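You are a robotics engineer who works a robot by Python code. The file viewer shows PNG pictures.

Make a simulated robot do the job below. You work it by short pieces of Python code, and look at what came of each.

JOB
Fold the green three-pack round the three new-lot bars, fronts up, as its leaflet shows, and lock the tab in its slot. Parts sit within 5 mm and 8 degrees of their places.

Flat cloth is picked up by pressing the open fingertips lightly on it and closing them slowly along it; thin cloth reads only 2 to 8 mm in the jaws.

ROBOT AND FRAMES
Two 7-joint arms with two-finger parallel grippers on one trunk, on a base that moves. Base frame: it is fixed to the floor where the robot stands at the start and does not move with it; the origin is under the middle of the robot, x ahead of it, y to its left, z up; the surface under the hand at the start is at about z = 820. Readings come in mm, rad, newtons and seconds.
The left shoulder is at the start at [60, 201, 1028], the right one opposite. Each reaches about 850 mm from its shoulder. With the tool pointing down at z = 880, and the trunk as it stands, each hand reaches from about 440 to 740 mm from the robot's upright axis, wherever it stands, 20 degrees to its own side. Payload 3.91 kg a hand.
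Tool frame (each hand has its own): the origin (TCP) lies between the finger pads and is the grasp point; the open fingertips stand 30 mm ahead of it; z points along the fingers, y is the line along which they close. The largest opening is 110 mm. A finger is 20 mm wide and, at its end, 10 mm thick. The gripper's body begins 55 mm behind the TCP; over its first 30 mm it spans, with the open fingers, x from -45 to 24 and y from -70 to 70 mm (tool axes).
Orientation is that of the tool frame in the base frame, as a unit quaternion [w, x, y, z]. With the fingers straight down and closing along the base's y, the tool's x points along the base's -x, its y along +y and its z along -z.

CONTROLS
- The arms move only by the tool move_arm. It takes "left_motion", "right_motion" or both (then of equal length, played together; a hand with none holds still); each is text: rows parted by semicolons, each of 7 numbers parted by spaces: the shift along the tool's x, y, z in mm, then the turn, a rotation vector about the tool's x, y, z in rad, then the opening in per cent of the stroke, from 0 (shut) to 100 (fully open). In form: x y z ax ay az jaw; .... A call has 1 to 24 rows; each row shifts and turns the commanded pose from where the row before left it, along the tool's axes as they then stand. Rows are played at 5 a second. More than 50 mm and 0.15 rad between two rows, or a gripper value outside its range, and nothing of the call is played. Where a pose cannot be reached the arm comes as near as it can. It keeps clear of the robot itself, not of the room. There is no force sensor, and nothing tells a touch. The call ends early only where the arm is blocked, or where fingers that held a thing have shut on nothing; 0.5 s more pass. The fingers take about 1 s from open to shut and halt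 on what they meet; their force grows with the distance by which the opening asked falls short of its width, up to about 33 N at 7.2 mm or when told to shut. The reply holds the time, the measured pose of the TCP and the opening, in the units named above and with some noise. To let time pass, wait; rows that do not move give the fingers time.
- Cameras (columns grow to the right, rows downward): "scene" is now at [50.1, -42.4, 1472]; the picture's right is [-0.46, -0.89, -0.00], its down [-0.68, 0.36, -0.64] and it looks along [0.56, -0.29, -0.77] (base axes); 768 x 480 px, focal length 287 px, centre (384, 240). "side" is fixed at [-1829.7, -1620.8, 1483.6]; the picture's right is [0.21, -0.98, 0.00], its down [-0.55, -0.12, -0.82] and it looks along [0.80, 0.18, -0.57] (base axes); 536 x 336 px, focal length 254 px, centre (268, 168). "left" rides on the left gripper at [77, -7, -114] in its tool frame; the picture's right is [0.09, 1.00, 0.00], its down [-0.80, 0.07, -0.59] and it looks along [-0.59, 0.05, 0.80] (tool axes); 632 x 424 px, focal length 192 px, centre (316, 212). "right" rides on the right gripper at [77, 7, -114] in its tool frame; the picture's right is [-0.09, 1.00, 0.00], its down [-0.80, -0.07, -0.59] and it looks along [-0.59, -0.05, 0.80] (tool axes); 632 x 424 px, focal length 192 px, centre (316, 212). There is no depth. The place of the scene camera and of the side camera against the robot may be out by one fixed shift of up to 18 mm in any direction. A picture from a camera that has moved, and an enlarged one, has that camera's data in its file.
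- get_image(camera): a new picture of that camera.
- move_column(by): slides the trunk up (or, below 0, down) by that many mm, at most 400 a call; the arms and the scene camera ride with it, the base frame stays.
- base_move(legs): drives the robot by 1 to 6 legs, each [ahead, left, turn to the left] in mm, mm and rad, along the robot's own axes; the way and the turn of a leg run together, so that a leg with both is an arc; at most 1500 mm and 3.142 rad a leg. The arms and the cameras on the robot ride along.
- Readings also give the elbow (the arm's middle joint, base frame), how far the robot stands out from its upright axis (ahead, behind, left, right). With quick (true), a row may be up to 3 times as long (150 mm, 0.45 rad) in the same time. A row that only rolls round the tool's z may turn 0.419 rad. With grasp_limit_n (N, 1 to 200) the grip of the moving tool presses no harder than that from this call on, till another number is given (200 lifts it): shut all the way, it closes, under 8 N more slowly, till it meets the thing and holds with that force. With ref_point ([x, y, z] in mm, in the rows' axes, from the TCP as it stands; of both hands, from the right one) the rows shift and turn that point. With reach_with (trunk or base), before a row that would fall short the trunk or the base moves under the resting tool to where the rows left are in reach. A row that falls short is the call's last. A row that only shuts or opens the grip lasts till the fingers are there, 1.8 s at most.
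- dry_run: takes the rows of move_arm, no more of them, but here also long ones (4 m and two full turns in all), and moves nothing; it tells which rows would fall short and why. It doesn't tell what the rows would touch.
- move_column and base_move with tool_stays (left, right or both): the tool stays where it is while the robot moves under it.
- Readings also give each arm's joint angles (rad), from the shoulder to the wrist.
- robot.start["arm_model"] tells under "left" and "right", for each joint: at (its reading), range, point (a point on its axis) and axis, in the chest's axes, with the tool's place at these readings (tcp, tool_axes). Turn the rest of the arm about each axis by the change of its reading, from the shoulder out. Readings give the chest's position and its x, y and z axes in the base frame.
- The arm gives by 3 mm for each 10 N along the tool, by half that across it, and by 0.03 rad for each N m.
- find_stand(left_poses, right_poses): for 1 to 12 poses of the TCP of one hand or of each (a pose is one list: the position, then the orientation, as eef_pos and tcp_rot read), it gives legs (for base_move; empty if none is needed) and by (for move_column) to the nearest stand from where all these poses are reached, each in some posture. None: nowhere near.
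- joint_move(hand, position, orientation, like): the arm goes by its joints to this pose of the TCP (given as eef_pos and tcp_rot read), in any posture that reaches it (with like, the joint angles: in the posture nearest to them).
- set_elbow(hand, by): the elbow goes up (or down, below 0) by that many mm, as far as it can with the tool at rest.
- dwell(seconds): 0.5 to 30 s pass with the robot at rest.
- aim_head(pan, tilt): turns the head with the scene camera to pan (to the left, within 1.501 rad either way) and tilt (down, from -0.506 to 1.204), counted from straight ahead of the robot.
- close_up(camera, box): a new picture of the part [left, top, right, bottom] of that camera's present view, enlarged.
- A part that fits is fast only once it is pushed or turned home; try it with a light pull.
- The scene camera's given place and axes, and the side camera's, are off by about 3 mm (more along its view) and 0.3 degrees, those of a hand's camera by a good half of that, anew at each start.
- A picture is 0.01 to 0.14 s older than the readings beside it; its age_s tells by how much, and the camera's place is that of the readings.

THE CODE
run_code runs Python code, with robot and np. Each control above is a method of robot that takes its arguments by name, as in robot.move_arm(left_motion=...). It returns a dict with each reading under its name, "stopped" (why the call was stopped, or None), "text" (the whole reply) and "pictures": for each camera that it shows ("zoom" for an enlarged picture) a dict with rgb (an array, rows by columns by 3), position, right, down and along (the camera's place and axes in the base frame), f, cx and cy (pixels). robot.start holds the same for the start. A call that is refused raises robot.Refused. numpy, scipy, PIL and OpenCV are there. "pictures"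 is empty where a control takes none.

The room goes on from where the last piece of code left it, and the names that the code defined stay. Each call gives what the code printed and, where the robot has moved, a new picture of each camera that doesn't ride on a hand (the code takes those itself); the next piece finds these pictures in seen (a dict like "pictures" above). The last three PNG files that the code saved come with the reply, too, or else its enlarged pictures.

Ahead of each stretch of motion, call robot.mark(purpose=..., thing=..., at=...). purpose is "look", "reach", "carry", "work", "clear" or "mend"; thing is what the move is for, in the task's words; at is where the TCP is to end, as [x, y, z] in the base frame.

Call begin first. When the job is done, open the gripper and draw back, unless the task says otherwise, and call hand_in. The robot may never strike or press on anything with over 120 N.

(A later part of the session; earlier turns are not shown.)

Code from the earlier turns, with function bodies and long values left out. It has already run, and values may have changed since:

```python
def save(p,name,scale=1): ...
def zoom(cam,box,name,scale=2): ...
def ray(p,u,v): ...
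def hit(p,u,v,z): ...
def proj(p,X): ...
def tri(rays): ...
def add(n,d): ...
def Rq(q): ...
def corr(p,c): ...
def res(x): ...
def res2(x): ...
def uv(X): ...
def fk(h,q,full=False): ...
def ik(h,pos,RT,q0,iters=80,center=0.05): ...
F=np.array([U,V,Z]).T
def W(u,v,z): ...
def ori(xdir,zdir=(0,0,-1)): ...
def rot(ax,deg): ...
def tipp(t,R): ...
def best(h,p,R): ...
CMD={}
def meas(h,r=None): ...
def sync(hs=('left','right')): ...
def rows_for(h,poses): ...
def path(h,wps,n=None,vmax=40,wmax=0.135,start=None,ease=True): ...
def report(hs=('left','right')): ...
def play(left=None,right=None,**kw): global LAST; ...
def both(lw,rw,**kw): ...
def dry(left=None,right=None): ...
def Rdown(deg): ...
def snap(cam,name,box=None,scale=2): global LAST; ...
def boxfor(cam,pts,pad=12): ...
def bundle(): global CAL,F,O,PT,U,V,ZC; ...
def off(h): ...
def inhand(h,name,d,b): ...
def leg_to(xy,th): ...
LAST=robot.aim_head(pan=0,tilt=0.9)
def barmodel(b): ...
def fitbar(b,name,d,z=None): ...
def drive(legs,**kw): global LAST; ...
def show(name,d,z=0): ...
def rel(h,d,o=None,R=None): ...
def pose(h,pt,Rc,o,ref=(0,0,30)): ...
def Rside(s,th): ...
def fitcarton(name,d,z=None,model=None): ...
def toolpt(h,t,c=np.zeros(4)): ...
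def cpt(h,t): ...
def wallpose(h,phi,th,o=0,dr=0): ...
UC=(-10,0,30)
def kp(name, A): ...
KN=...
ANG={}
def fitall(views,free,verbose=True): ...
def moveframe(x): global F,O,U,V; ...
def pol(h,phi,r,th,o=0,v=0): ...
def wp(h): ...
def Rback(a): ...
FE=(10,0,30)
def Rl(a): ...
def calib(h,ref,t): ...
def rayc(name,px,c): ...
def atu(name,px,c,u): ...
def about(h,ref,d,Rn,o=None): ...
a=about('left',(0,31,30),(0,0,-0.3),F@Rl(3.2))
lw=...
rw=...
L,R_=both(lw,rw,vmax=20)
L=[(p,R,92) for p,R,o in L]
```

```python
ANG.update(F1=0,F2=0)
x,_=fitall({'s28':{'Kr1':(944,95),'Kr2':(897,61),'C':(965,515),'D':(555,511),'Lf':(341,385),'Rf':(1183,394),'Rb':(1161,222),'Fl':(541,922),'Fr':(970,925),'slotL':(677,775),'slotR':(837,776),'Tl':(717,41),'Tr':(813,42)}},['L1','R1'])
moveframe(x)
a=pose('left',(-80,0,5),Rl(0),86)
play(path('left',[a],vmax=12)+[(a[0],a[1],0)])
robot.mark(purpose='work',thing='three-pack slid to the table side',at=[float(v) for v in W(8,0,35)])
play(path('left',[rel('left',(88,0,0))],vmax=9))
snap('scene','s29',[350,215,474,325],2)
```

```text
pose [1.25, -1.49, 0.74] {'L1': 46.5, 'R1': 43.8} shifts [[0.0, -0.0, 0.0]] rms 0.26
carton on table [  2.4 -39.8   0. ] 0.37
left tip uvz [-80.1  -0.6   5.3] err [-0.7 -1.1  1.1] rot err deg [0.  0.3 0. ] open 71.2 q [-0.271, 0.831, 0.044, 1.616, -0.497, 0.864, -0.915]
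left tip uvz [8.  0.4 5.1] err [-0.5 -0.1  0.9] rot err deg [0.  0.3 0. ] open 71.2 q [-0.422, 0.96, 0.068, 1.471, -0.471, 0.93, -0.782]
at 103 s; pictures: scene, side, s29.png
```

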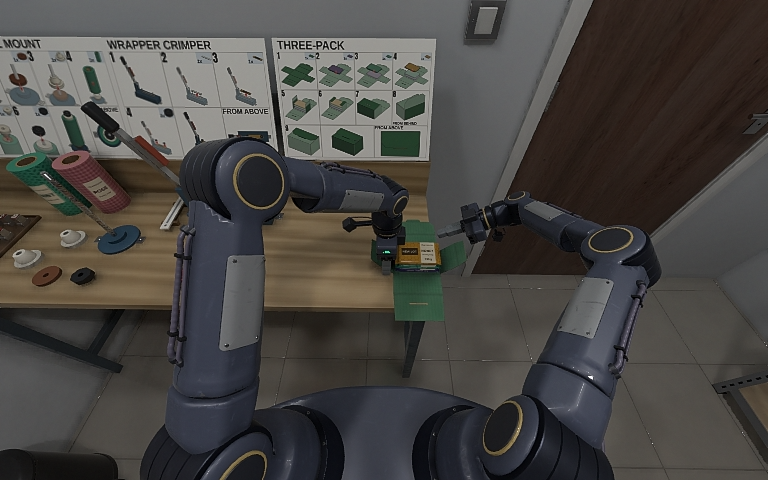

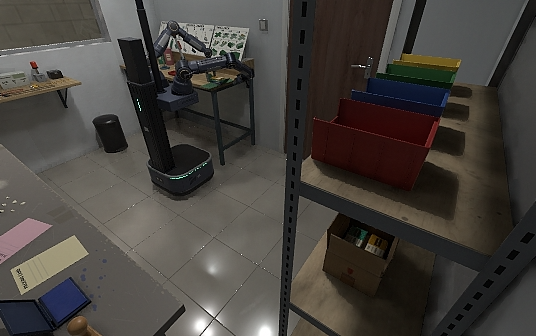

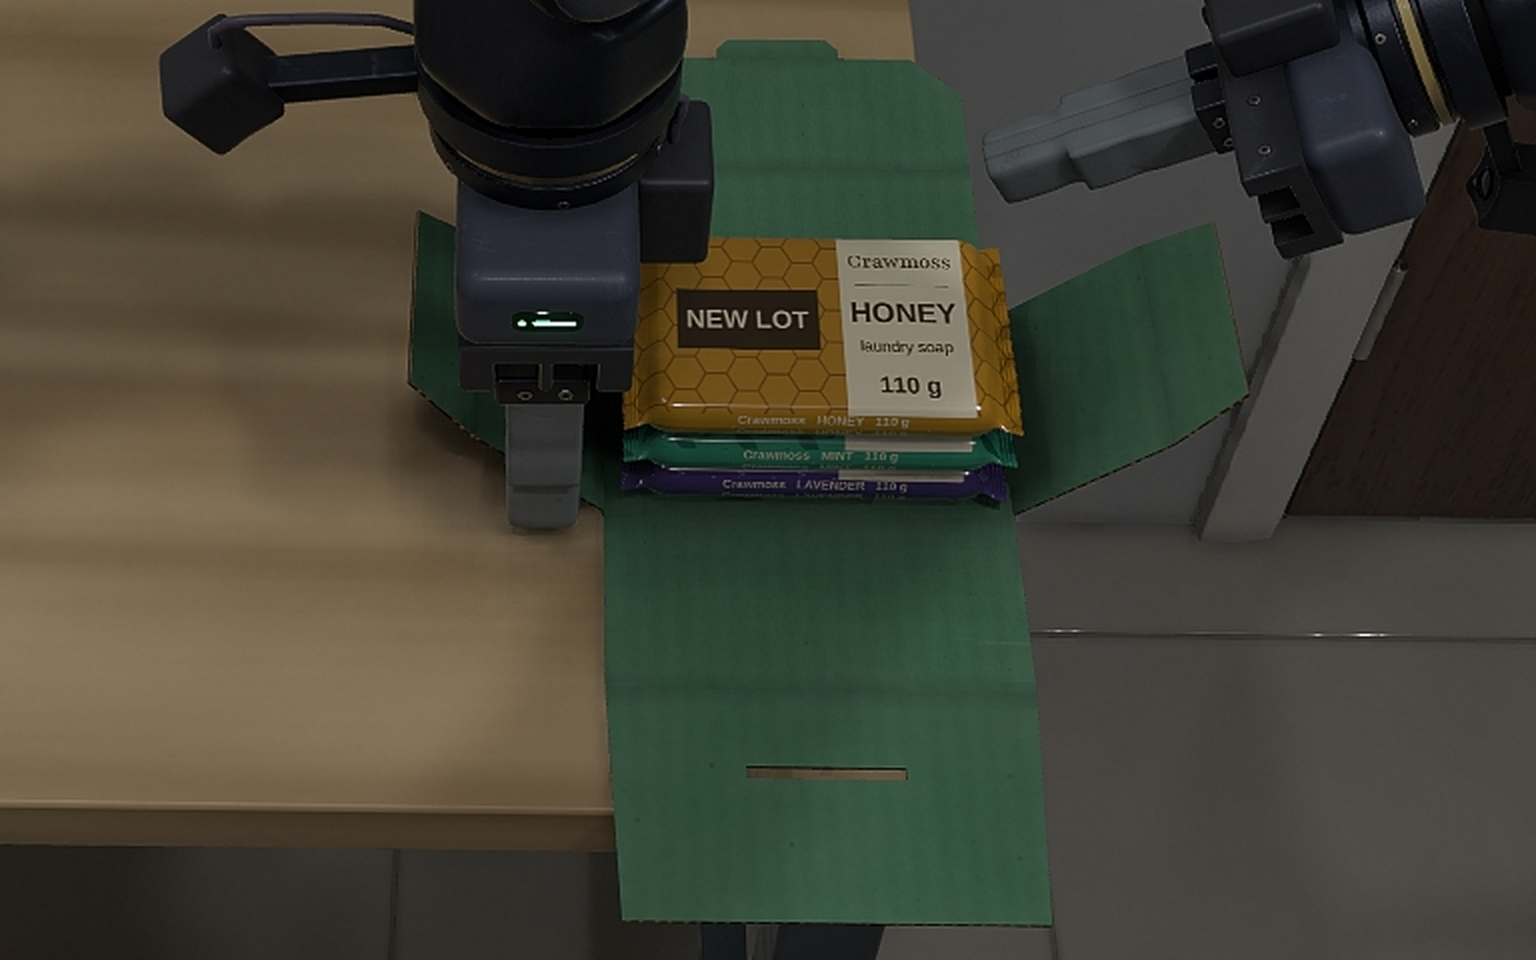

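```python
moveframe((88,0,0))
x,_=fitall({'s29':{'Kr1':(961,96),'Kr2':(911,61),'C':(1014,515),'D':(603,509),'Lf':(407,382),'Lb':(419,211),'Rf':(1249,395),'Rb':(1213,223),'Fl':(622,919),'Fr':(1051,925),'slotL':(747,773),'slotR':(907,775),'Tl':(727,40),'Tr':(823,41)}},['L1','R1'])
moveframe(x)
show('s29',{'edge':(913,55)},z=-1.2)
robot.mark(purpose='work',thing='back panel of the three-pack, lifted to crease its tab',at=[float(v) for v in W(84,77,71)])
play([rel('left',(0,0,0),90)])
lw=[pose('left',(-80,0,36),Rl(0),90),pose('left',(-80,22,56),Rside(-1,6),80),pose('left',(-80,66,70),Rside(-1,32),44),pose('left',(-74,73,70),Rside(-1,55),38)]
L=path('left',lw,n=16)
R_=path('right',[pose('right',(54,119,-11),Rside(1,60),0,UC)],n=4)+[pose('right',(54-min(a,20)*0.15,45.2+75*np.cos(np.radians(a)),75*np.sin(np.radians(a))-3-min(a,20)*0.08),Rside(1,60),0,UC) for a in (-3,1,6,12,19,26,34,42,50,57,62,65)]
play(L,R_)
snap('scene','s30',[365,195,475,280],2)
snap('left','l34',[230,130,400,240],2)
snap('right','r23',[230,130,400,240],2)
```

```text
carton on table [ 90.4 -39.2   0. ] 0.37
pose [0.46, 1.07, -0.3] {'L1': 46.8, 'R1': 43.8} shifts [[0.0, 0.0, 0.0]] rms 0.35
carton on table [ 90.9 -38.1   0. ] 0.07
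edge [ 47.1 150.3  -1.2] 
left tip uvz [-80.4  -1.2   5.5] err [-0.5 -0.2  1.3] rot err deg [0.1 0.3 0. ] open 90.4 q [-0.422, 0.96, 0.068, 1.47, -0.471, 0.932, -0.784]
left tip uvz [-72.9  73.9  69.6] err [0.5 0.5 0.5] rot err deg [-0.1  0.1  0.1] open 38.5 q [0.319, 1.059, 0.665, 1.356, 0.056, 0.813, -1.576]
right tip uvz [54.3 77.1 54. ] err [-0.1  0.4 -0. ] rot err deg [ 0.1  0.2 -0. ] open 0.1 q [0.614, 1.012, 0.581, 1.248, 0.215, 1.143, -1.909]
at 108 s; pictures: scene, side, s30.png, l34.png, r23.png
```

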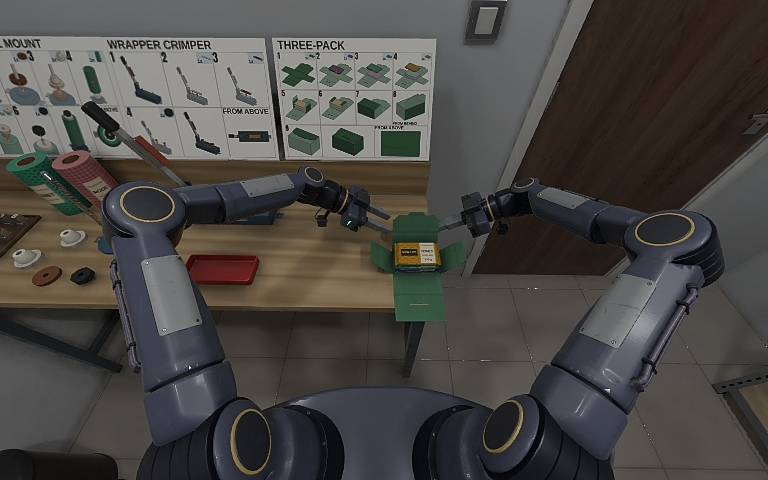

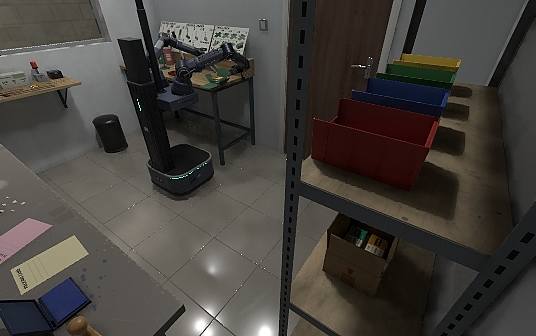

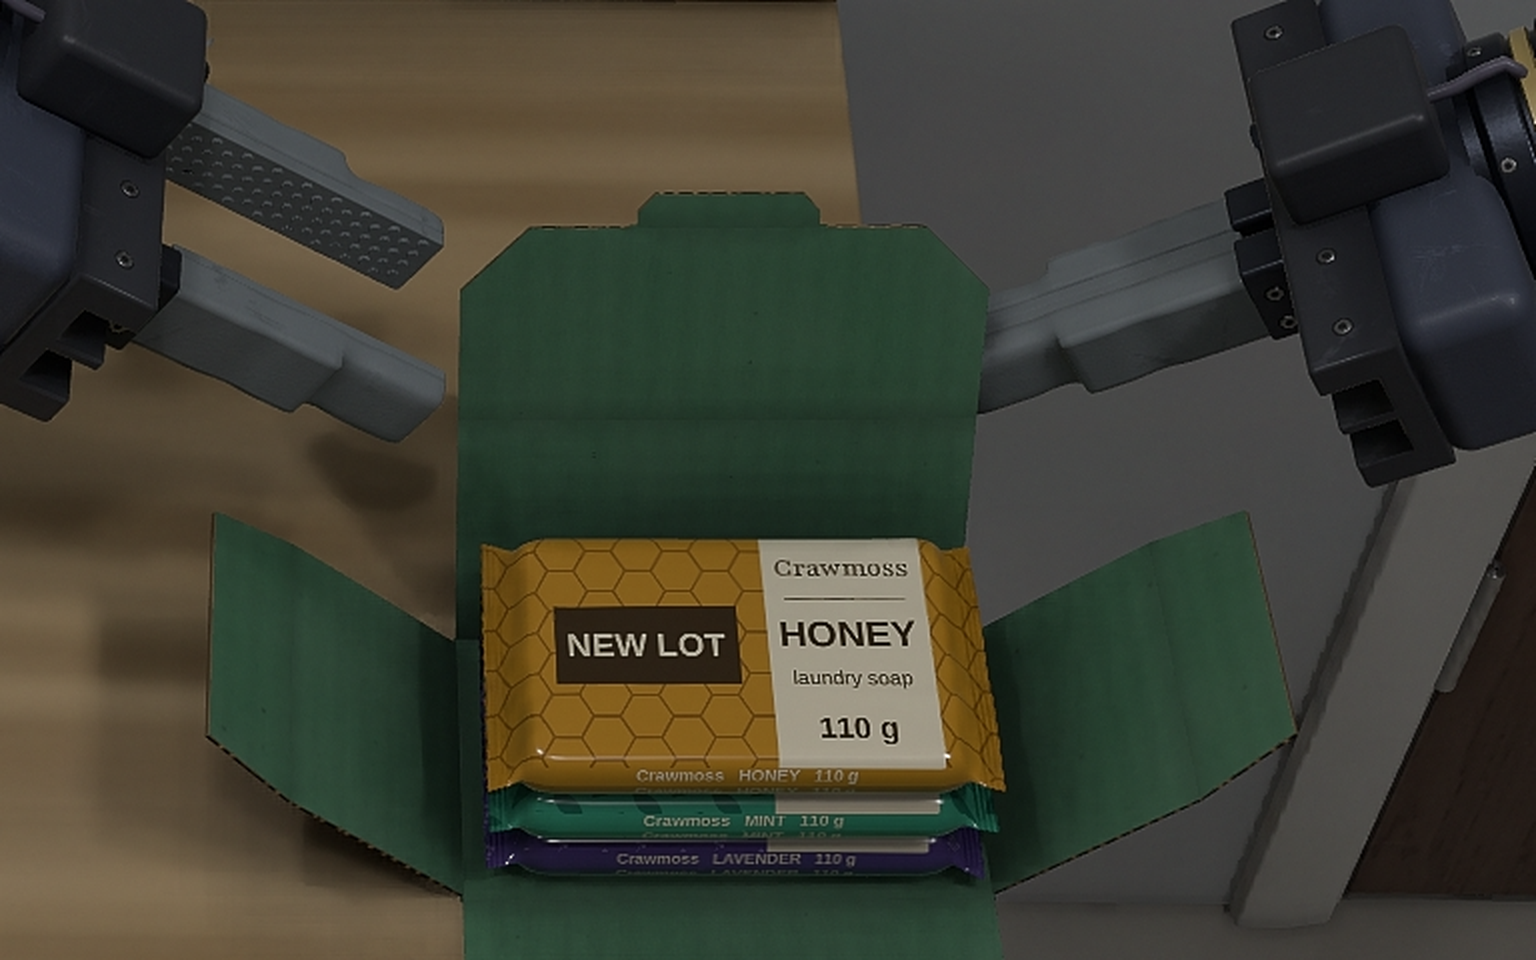

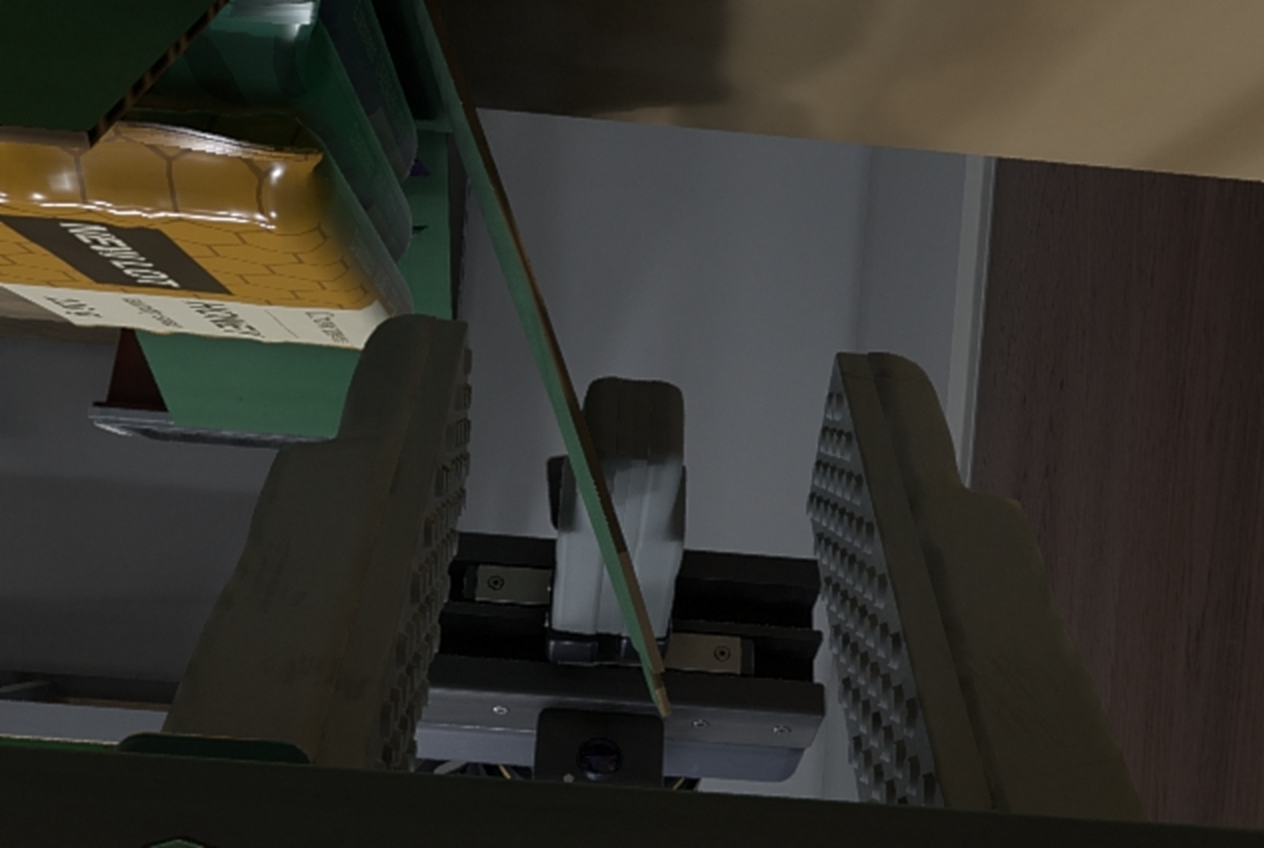

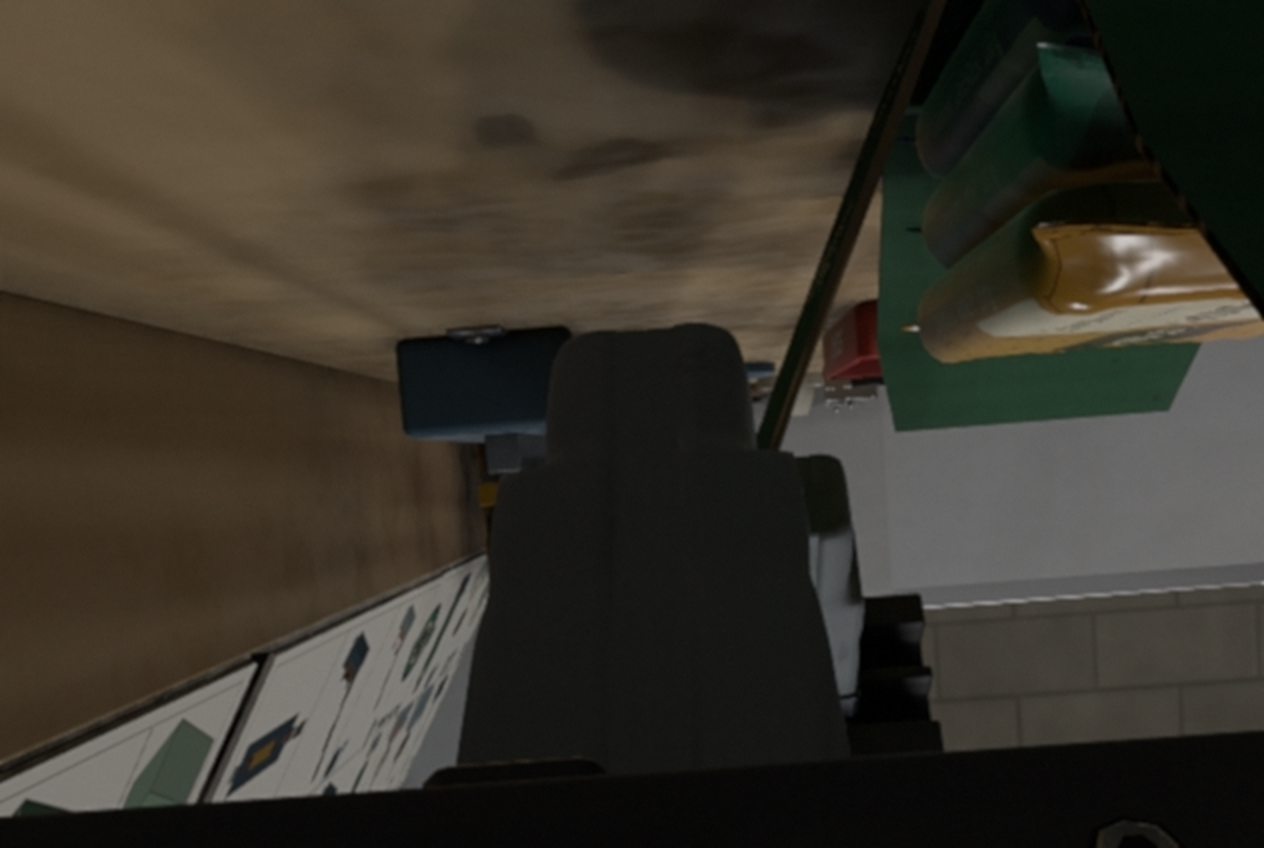

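```python
ANG.update(K1=65,K2=0,K3=0)
x,_=fitall({'s30':{'Kl1':(461,292),'Kl2':(532,227),'Kr1':(989,289),'Kr2':(926,226),'C':(995,893),'D':(462,894),'Lf':(208,735),'Lb':(215,513),'Rf':(1296,734),'Rb':(1247,511),'Tl':(657,193),'Tr':(804,193)}},['L1','R1','K1','K2'])
moveframe(x)
robot.mark(purpose='reach',thing='back lid, to hold it while the tab is creased',at=[float(v) for v in W(-70,65,87)])
a=pose('left',(-46,65,70),Rside(-1,55),24)
L=path('left',[pose('left',(-56,70,70),Rside(-1,55),34),a],n=4)
play(L+[(a[0],a[1],0)],[CMD['right']]*3+[rel('right',(0,2,0))]*2)
play(None,path('right',[pose('right',(45,84,85),Rside(1,56),0,FE),pose('right',(3,80,105.5),Rside(1,50),0,FE)],vmax=14))
snap('scene','s31',[385,195,455,250],2)
snap('left','l35',[270,170,360,235],2)
snap('right','r24',[270,150,360,215],2)
```

```text
pose [-1.57, -1.42, 0.99] {'L1': 46.3, 'R1': 44.0, 'K1': 64.6, 'K2': 4.2} shifts [[-0.0, -0.0, -0.0]] rms 0.17
carton on table [ 89.3 -39.5   0. ] 1.06
left tip uvz [-45.   65.8  70.1] err [0.3 0.4 1.1] rot err deg [ 0.   0.3 -0.1] open 0.3 q [0.283, 1.052, 0.663, 1.41, 0.059, 0.73, -1.539]
right tip uvz [58.  79.  53.7] err [ 0.6 -0.2 -0.3] rot err deg [ 0.1  0.2 -0. ] open 0.1 q [0.611, 1.016, 0.579, 1.239, 0.215, 1.148, -1.906]
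right tip uvz [ -3.4  79.7 112.7] err [ 1.6 -0.2  0.2] rot err deg [ 0.2  0.2 -0.1] open 0.1 q [0.393, 0.86, 0.538, 1.302, 0.147, 1.073, -1.672]
at 113 s; pictures: scene, side, s31.png, l35.png, r24.png
```

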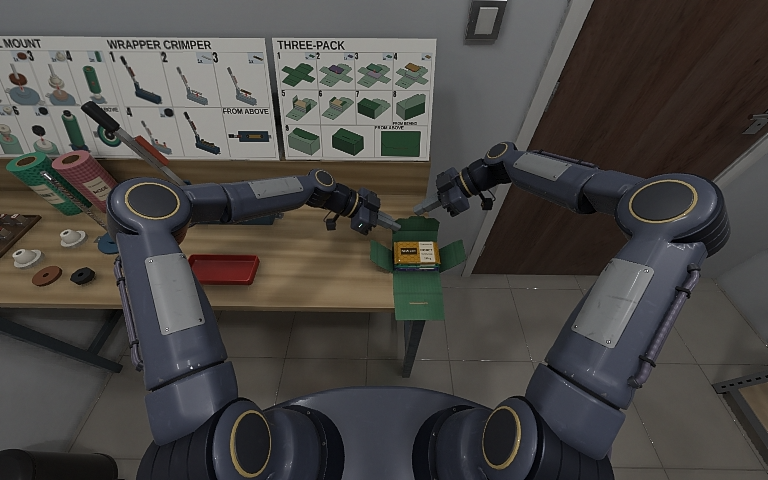

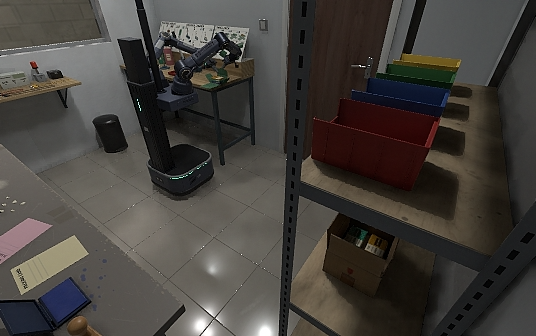

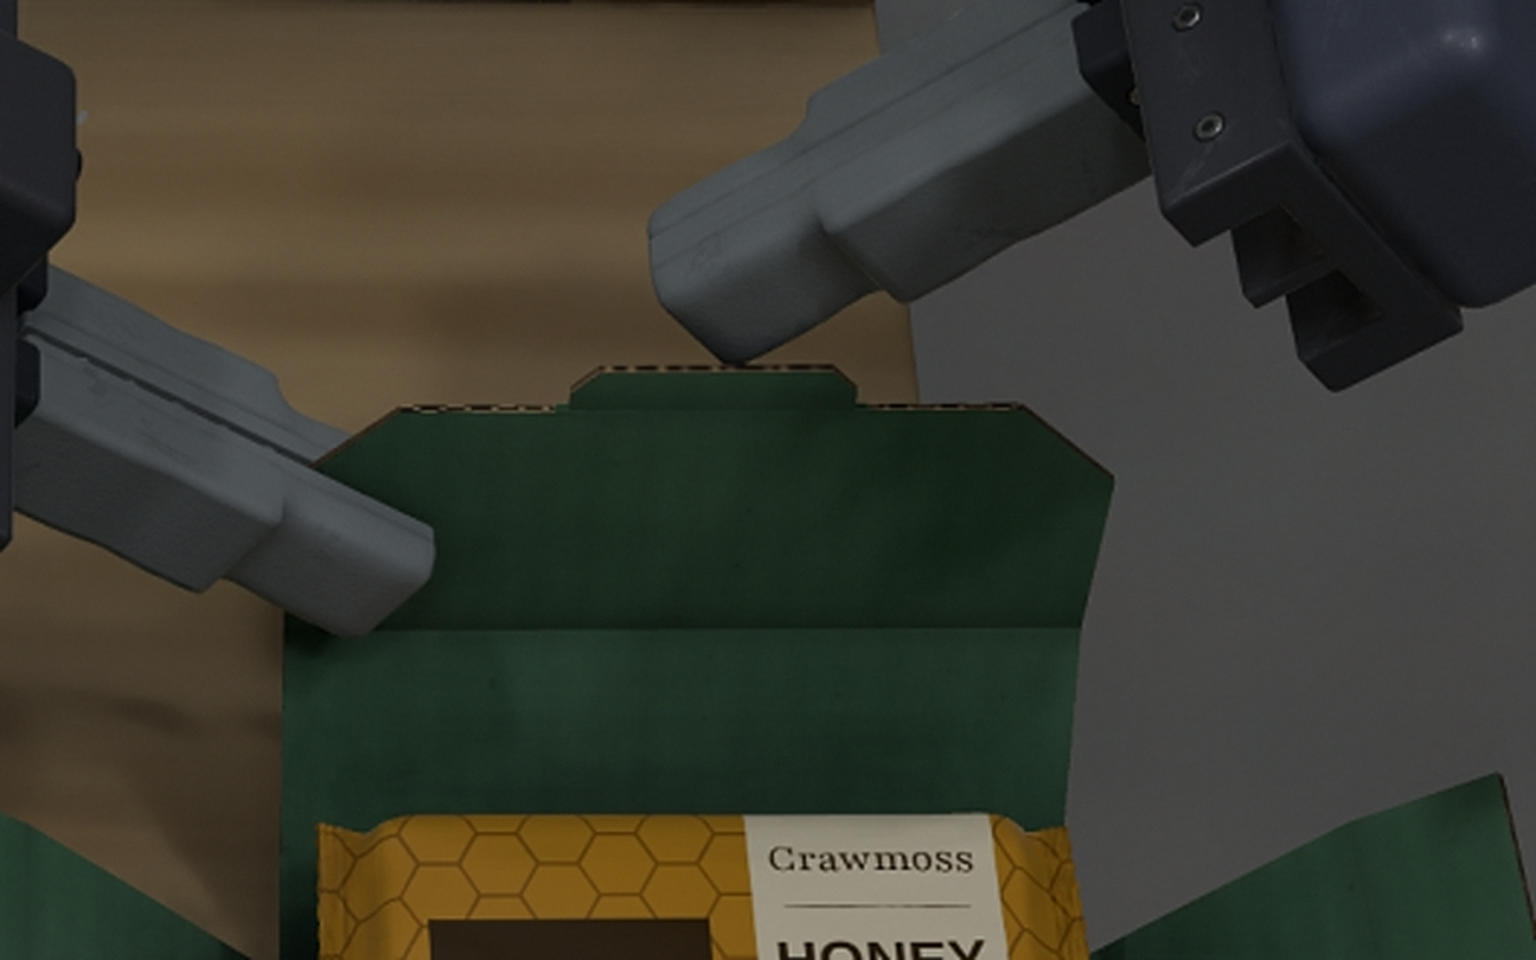

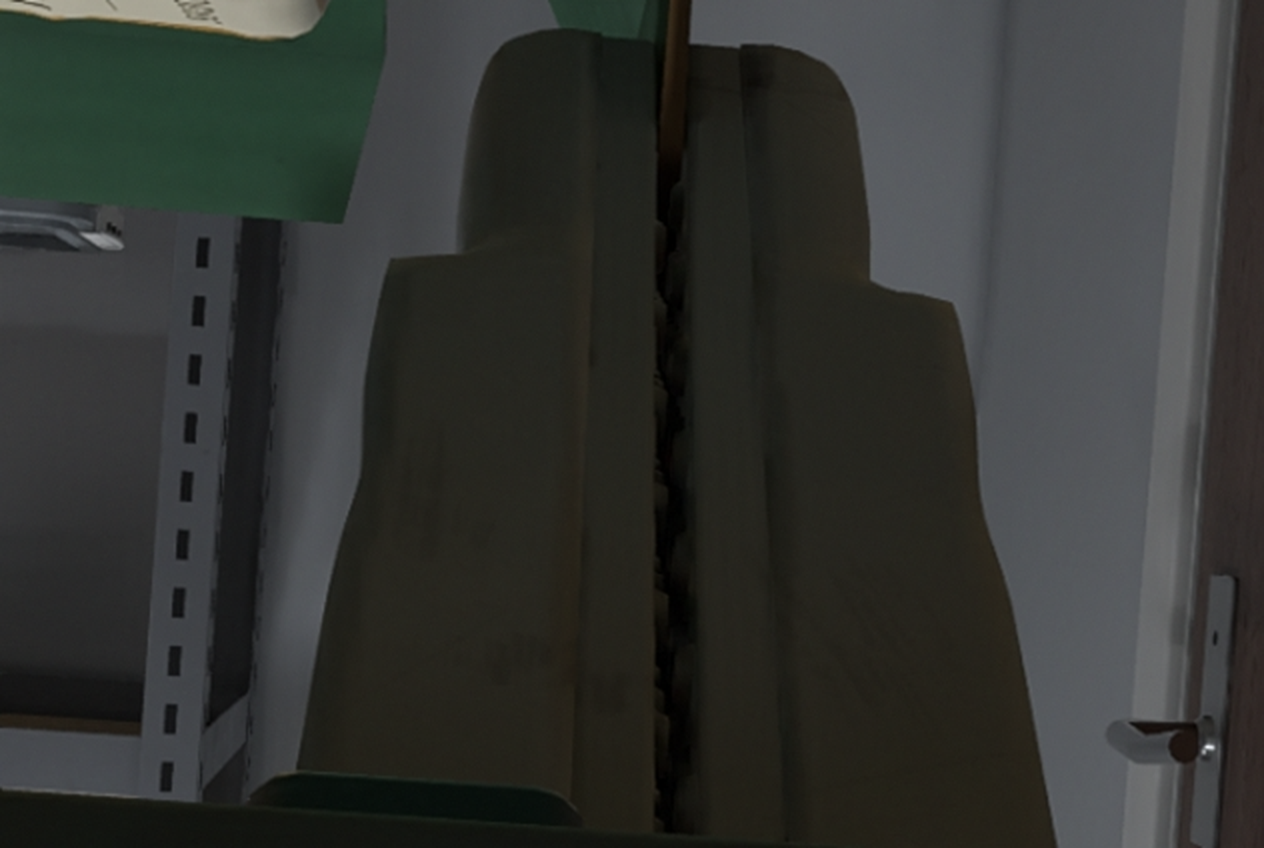

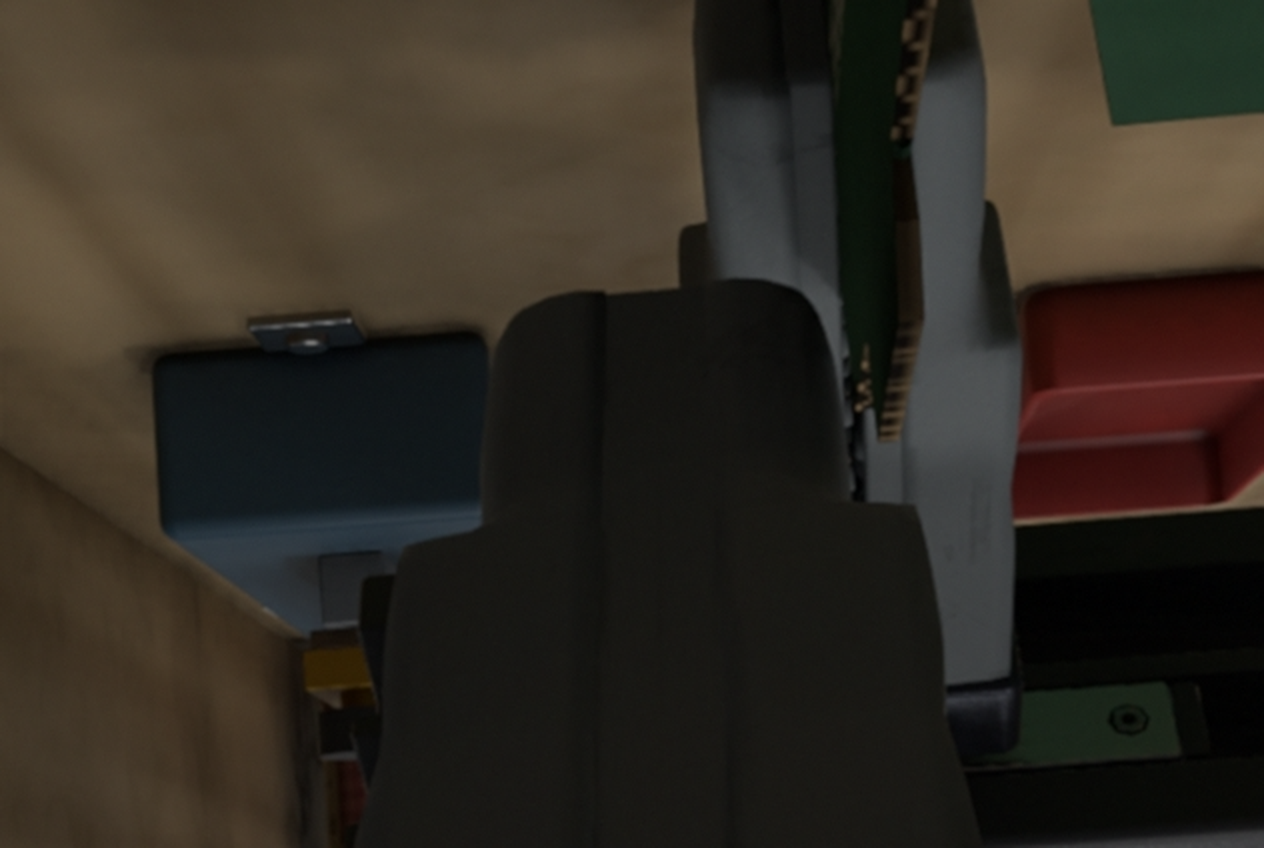

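```python
import inspect
report()
snap('scene','s_now',[350,180,474,325],5)
snap('right','r_now',[230,120,400,240],5)
snap('left','l_now',[230,120,400,240],5)
```

```text
left tip uvz [-45.2  66.   70.1] err [0.2 0.5 1.1] rot err deg [ 0.   0.3 -0.1] open 0.3 q [0.281, 1.052, 0.663, 1.408, 0.059, 0.73, -1.539]
right tip uvz [ -3.4  79.7 112.7] err [ 1.6 -0.2  0.2] rot err deg [ 0.2  0.2 -0.1] open 0.1 q [0.393, 0.86, 0.538, 1.302, 0.147, 1.073, -1.672]
at 113 s; pictures: none, as the robot has not moved
```

```python
import os
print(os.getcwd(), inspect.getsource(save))
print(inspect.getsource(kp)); print(KN); print(ANG)
snap('scene','s_now',[350,180,474,325],2)
snap('right','r_now',[230,120,400,240],2)
snap('left','l_now',[230,120,400,240],2)
```

```text
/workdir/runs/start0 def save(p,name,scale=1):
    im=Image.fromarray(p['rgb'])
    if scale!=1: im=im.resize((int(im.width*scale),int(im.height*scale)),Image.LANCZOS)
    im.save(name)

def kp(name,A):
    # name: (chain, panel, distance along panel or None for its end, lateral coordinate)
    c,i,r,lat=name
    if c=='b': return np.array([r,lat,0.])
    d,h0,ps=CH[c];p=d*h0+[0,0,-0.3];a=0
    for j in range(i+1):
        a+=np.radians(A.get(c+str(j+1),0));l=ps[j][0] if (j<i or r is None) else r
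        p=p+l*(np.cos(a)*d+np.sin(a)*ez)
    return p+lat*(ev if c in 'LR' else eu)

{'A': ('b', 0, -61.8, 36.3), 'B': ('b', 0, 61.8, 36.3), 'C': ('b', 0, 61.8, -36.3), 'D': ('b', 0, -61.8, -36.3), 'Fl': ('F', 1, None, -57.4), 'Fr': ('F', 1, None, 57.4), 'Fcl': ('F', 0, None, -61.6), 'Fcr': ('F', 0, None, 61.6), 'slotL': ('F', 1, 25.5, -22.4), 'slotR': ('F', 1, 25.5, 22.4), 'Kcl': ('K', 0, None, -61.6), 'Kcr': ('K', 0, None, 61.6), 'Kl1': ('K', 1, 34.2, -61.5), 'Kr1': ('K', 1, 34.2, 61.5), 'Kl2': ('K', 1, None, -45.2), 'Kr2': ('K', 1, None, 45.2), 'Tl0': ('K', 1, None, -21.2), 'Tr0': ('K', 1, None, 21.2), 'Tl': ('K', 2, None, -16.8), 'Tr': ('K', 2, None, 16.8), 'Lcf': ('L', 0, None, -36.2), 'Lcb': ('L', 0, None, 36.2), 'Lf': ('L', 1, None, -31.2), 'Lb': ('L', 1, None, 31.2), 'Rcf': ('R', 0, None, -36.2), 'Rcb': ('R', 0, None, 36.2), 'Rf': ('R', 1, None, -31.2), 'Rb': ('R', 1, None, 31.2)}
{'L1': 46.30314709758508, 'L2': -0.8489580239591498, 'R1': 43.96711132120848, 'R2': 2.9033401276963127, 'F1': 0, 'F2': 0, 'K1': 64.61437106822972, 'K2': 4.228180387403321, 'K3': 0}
at 113 s; pictures: s_now.png, r_now.png, l_now.png
```

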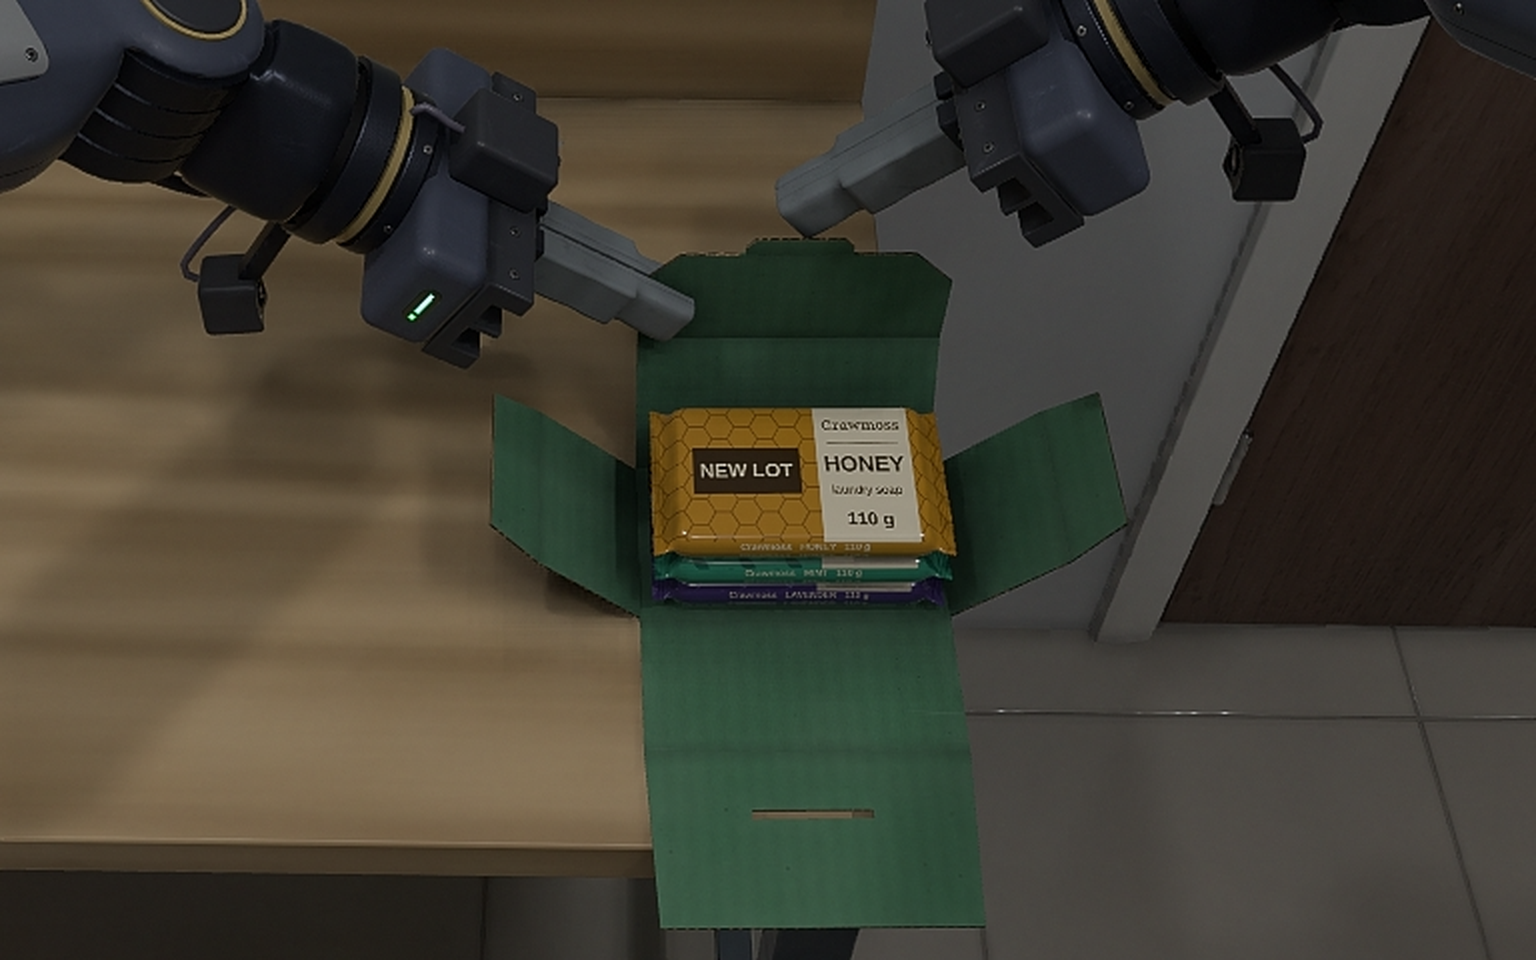

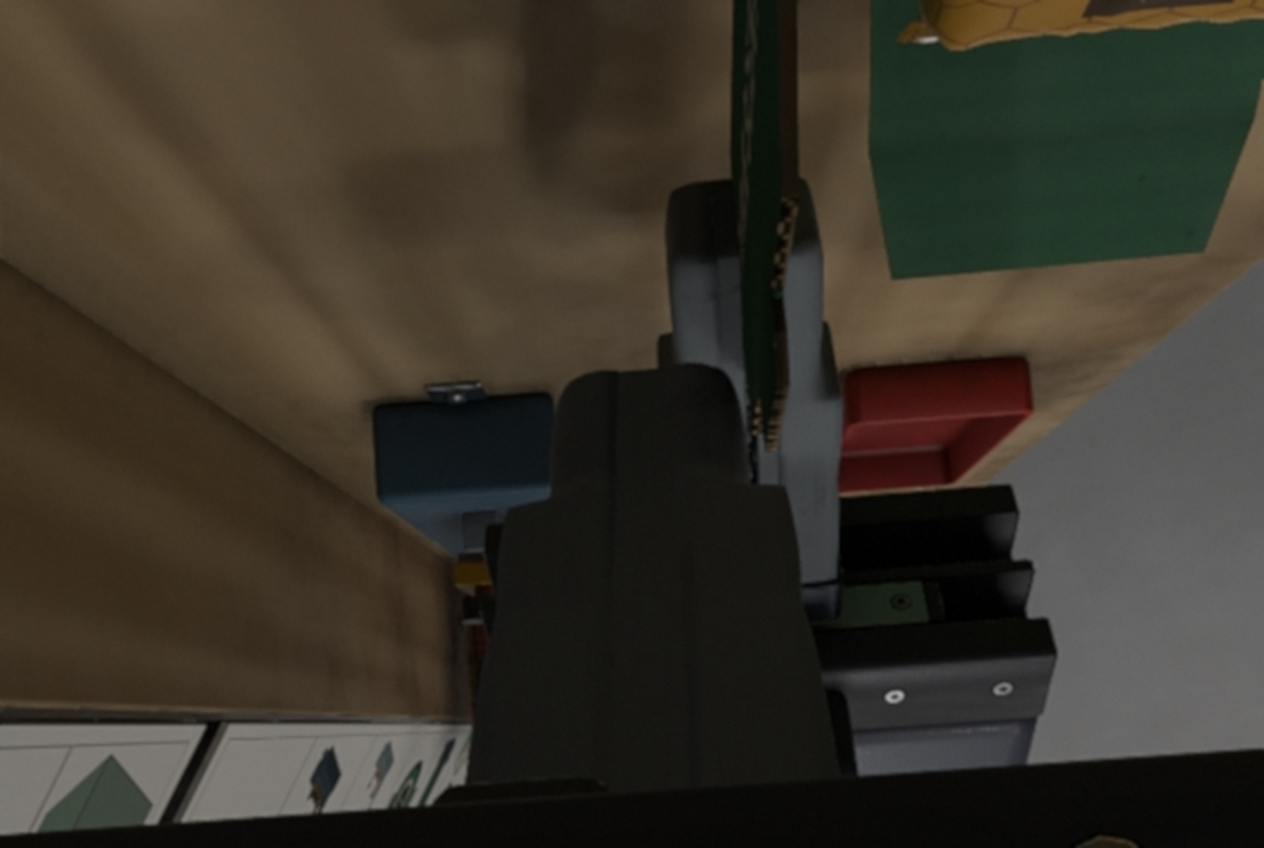

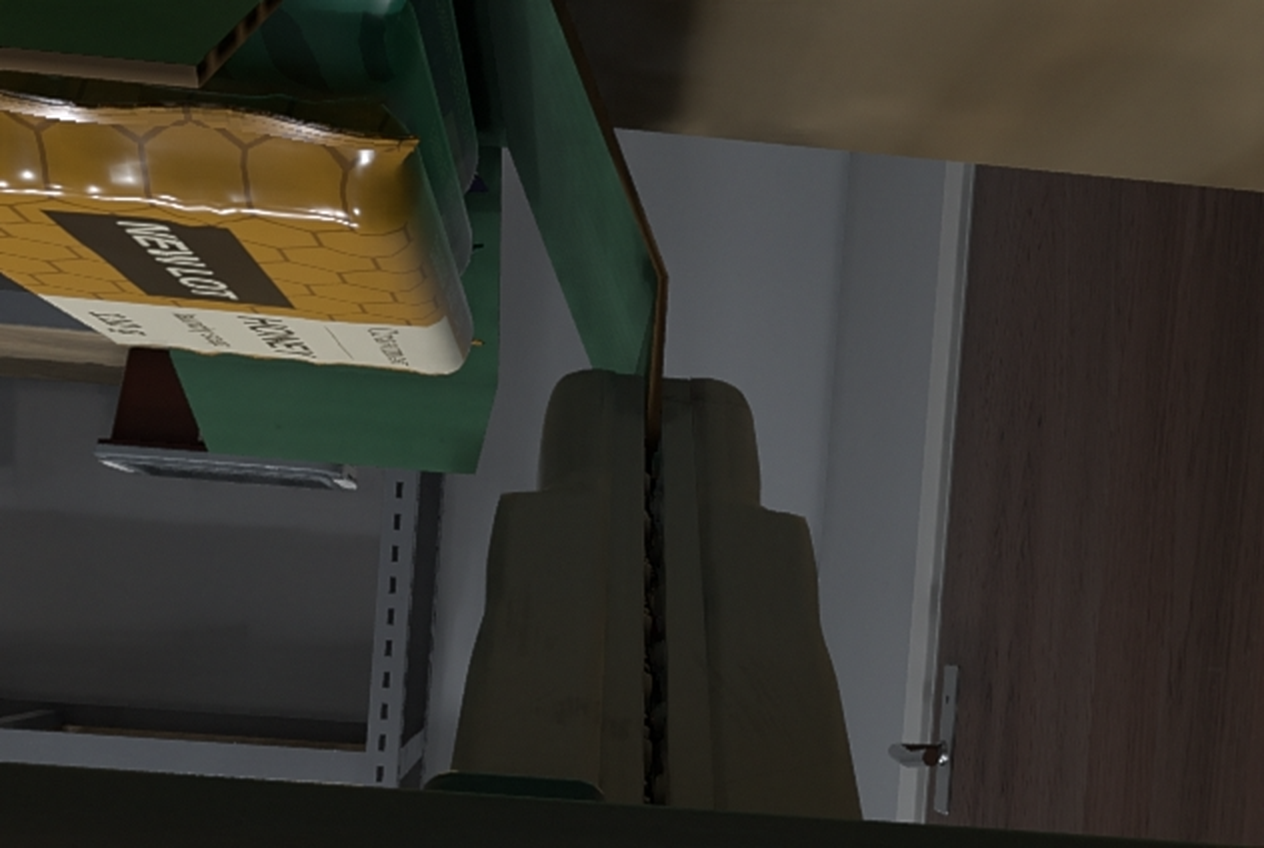

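```python
tgt=pose('right',(3,70,105.5),Rside(1,50),0,FE)
robot.mark(purpose='work',thing='tab of the green three-pack',at=[float(x) for x in tgt[0]])
play(None,path('right',[tgt],n=4))
snap('scene','s_a',[385,195,455,250],1.5)
snap('right','r_a',[270,150,360,215],1.5)
```

```text
right tip uvz [ -3.9  72.5 112.6] err [1.1 2.4 0.1] rot err deg [ 0.4  0.3 -0.3] open 0.1 q [0.41, 0.836, 0.545, 1.349, 0.154, 1.047, -1.681]
at 114 s; pictures: scene, side, s_a.png, r_a.png
```

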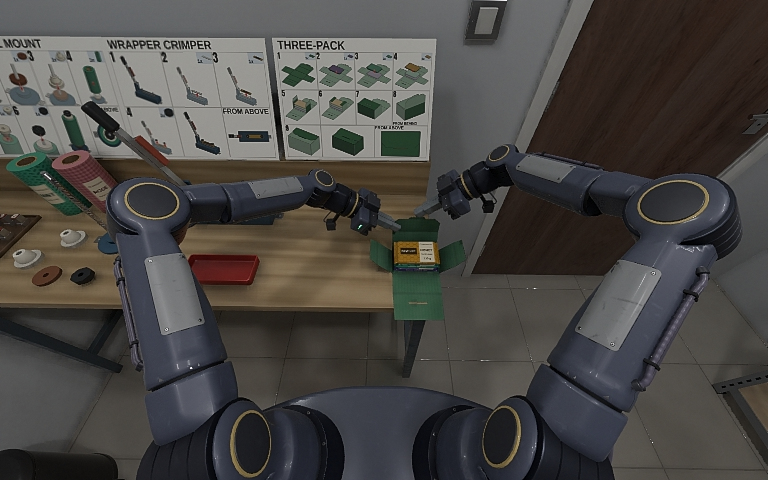

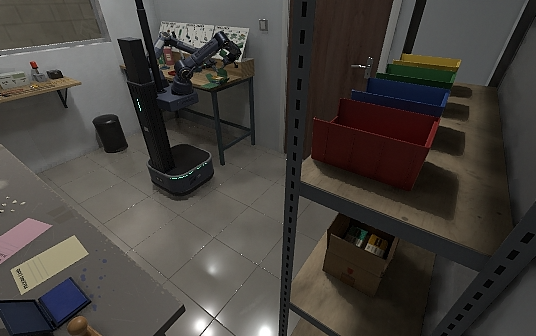

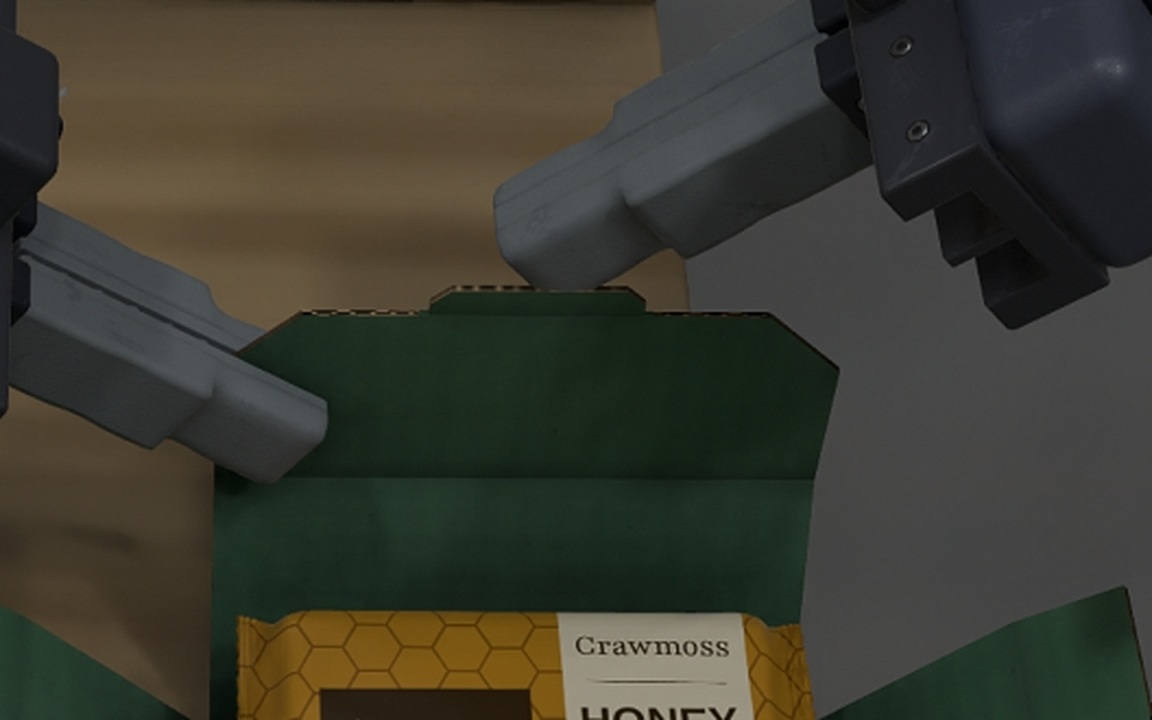

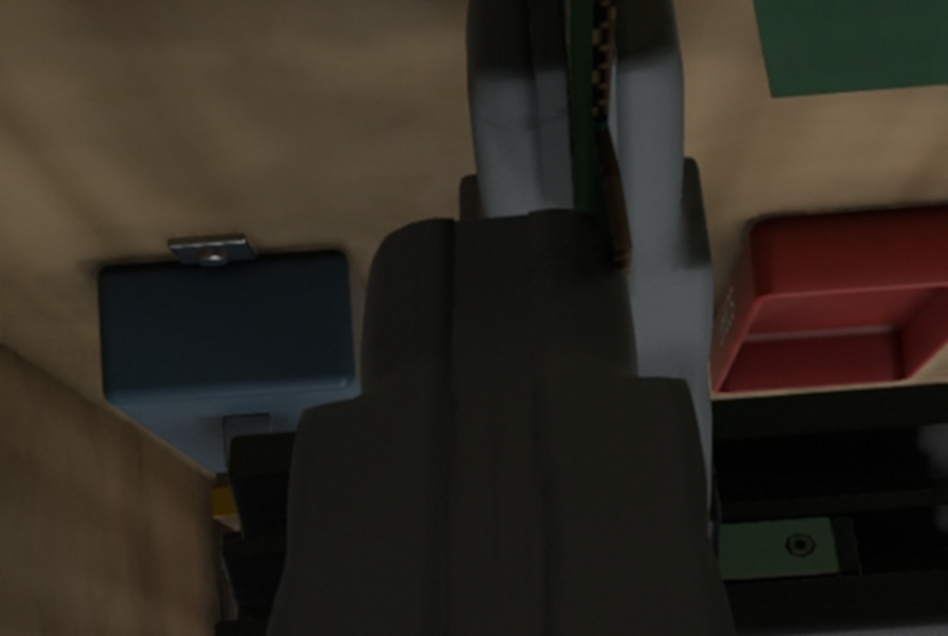

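```python
def errs(n=6):
    global LAST
    E={'left':[],'right':[]}
    for i in range(n):
        LAST=robot.get_image(camera='side') if False else LAST
    return E
r=robot.get_image(camera='side');print(r.keys())
print(r['text'])
snap('left','l_a',[230,120,400,240],1.5)
```

```text
dict_keys(['stopped', 'text', 'taken', 'pictures'])
taken
at 114 s; pictures: l_a.png
```

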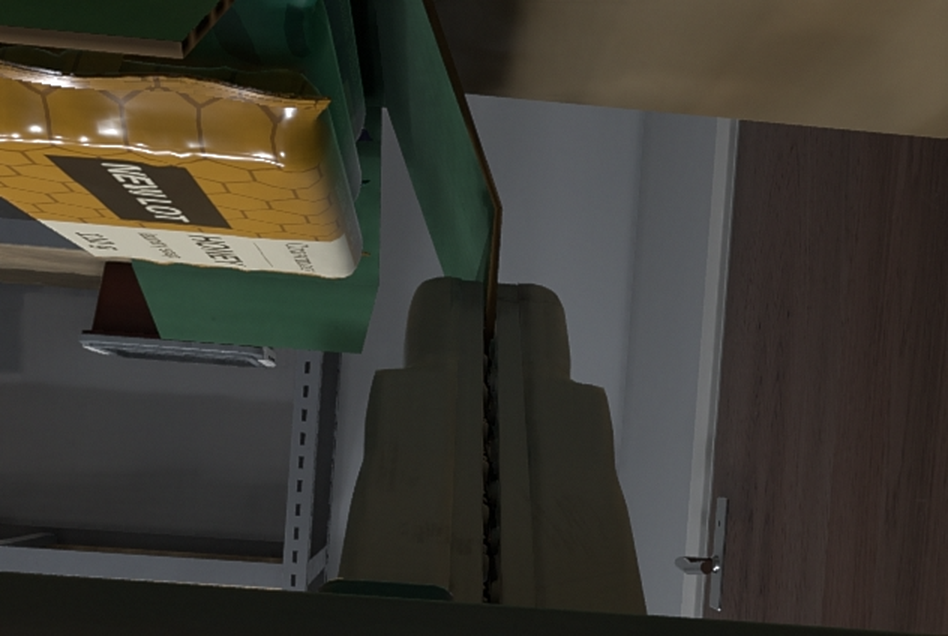

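```python
tgt=pose('right',(3,62,105.0),Rside(1,50),0,FE)
robot.mark(purpose='work',thing='tab of the green three-pack',at=[float(x) for x in tgt[0]])
play(None,path('right',[tgt],n=4));report()
snap('scene','s_a',[385,195,455,250],1.5)
snap('right','r_a',[270,150,360,215],1.5)
```

```text
right tip uvz [ -3.   65.8 114. ] err [2.  3.4 2. ] rot err deg [ 0.9  0.2 -0.7] open 0.1 q [0.424, 0.819, 0.55, 1.386, 0.159, 1.023, -1.688]
left tip uvz [-45.1  61.8  71.9] err [ 0.3 -3.2  2.8] rot err deg [ 0.4  0.2 -1.3] open 0.5 q [0.283, 1.054, 0.667, 1.41, 0.056, 0.742, -1.552]
right tip uvz [ -3.   65.8 114. ] err [2.  3.4 2. ] rot err deg [ 0.9  0.2 -0.7] open 0.1 q [0.424, 0.819, 0.55, 1.386, 0.159, 1.023, -1.688]
at 115 s; pictures: scene, side, s_a.png, r_a.png
```

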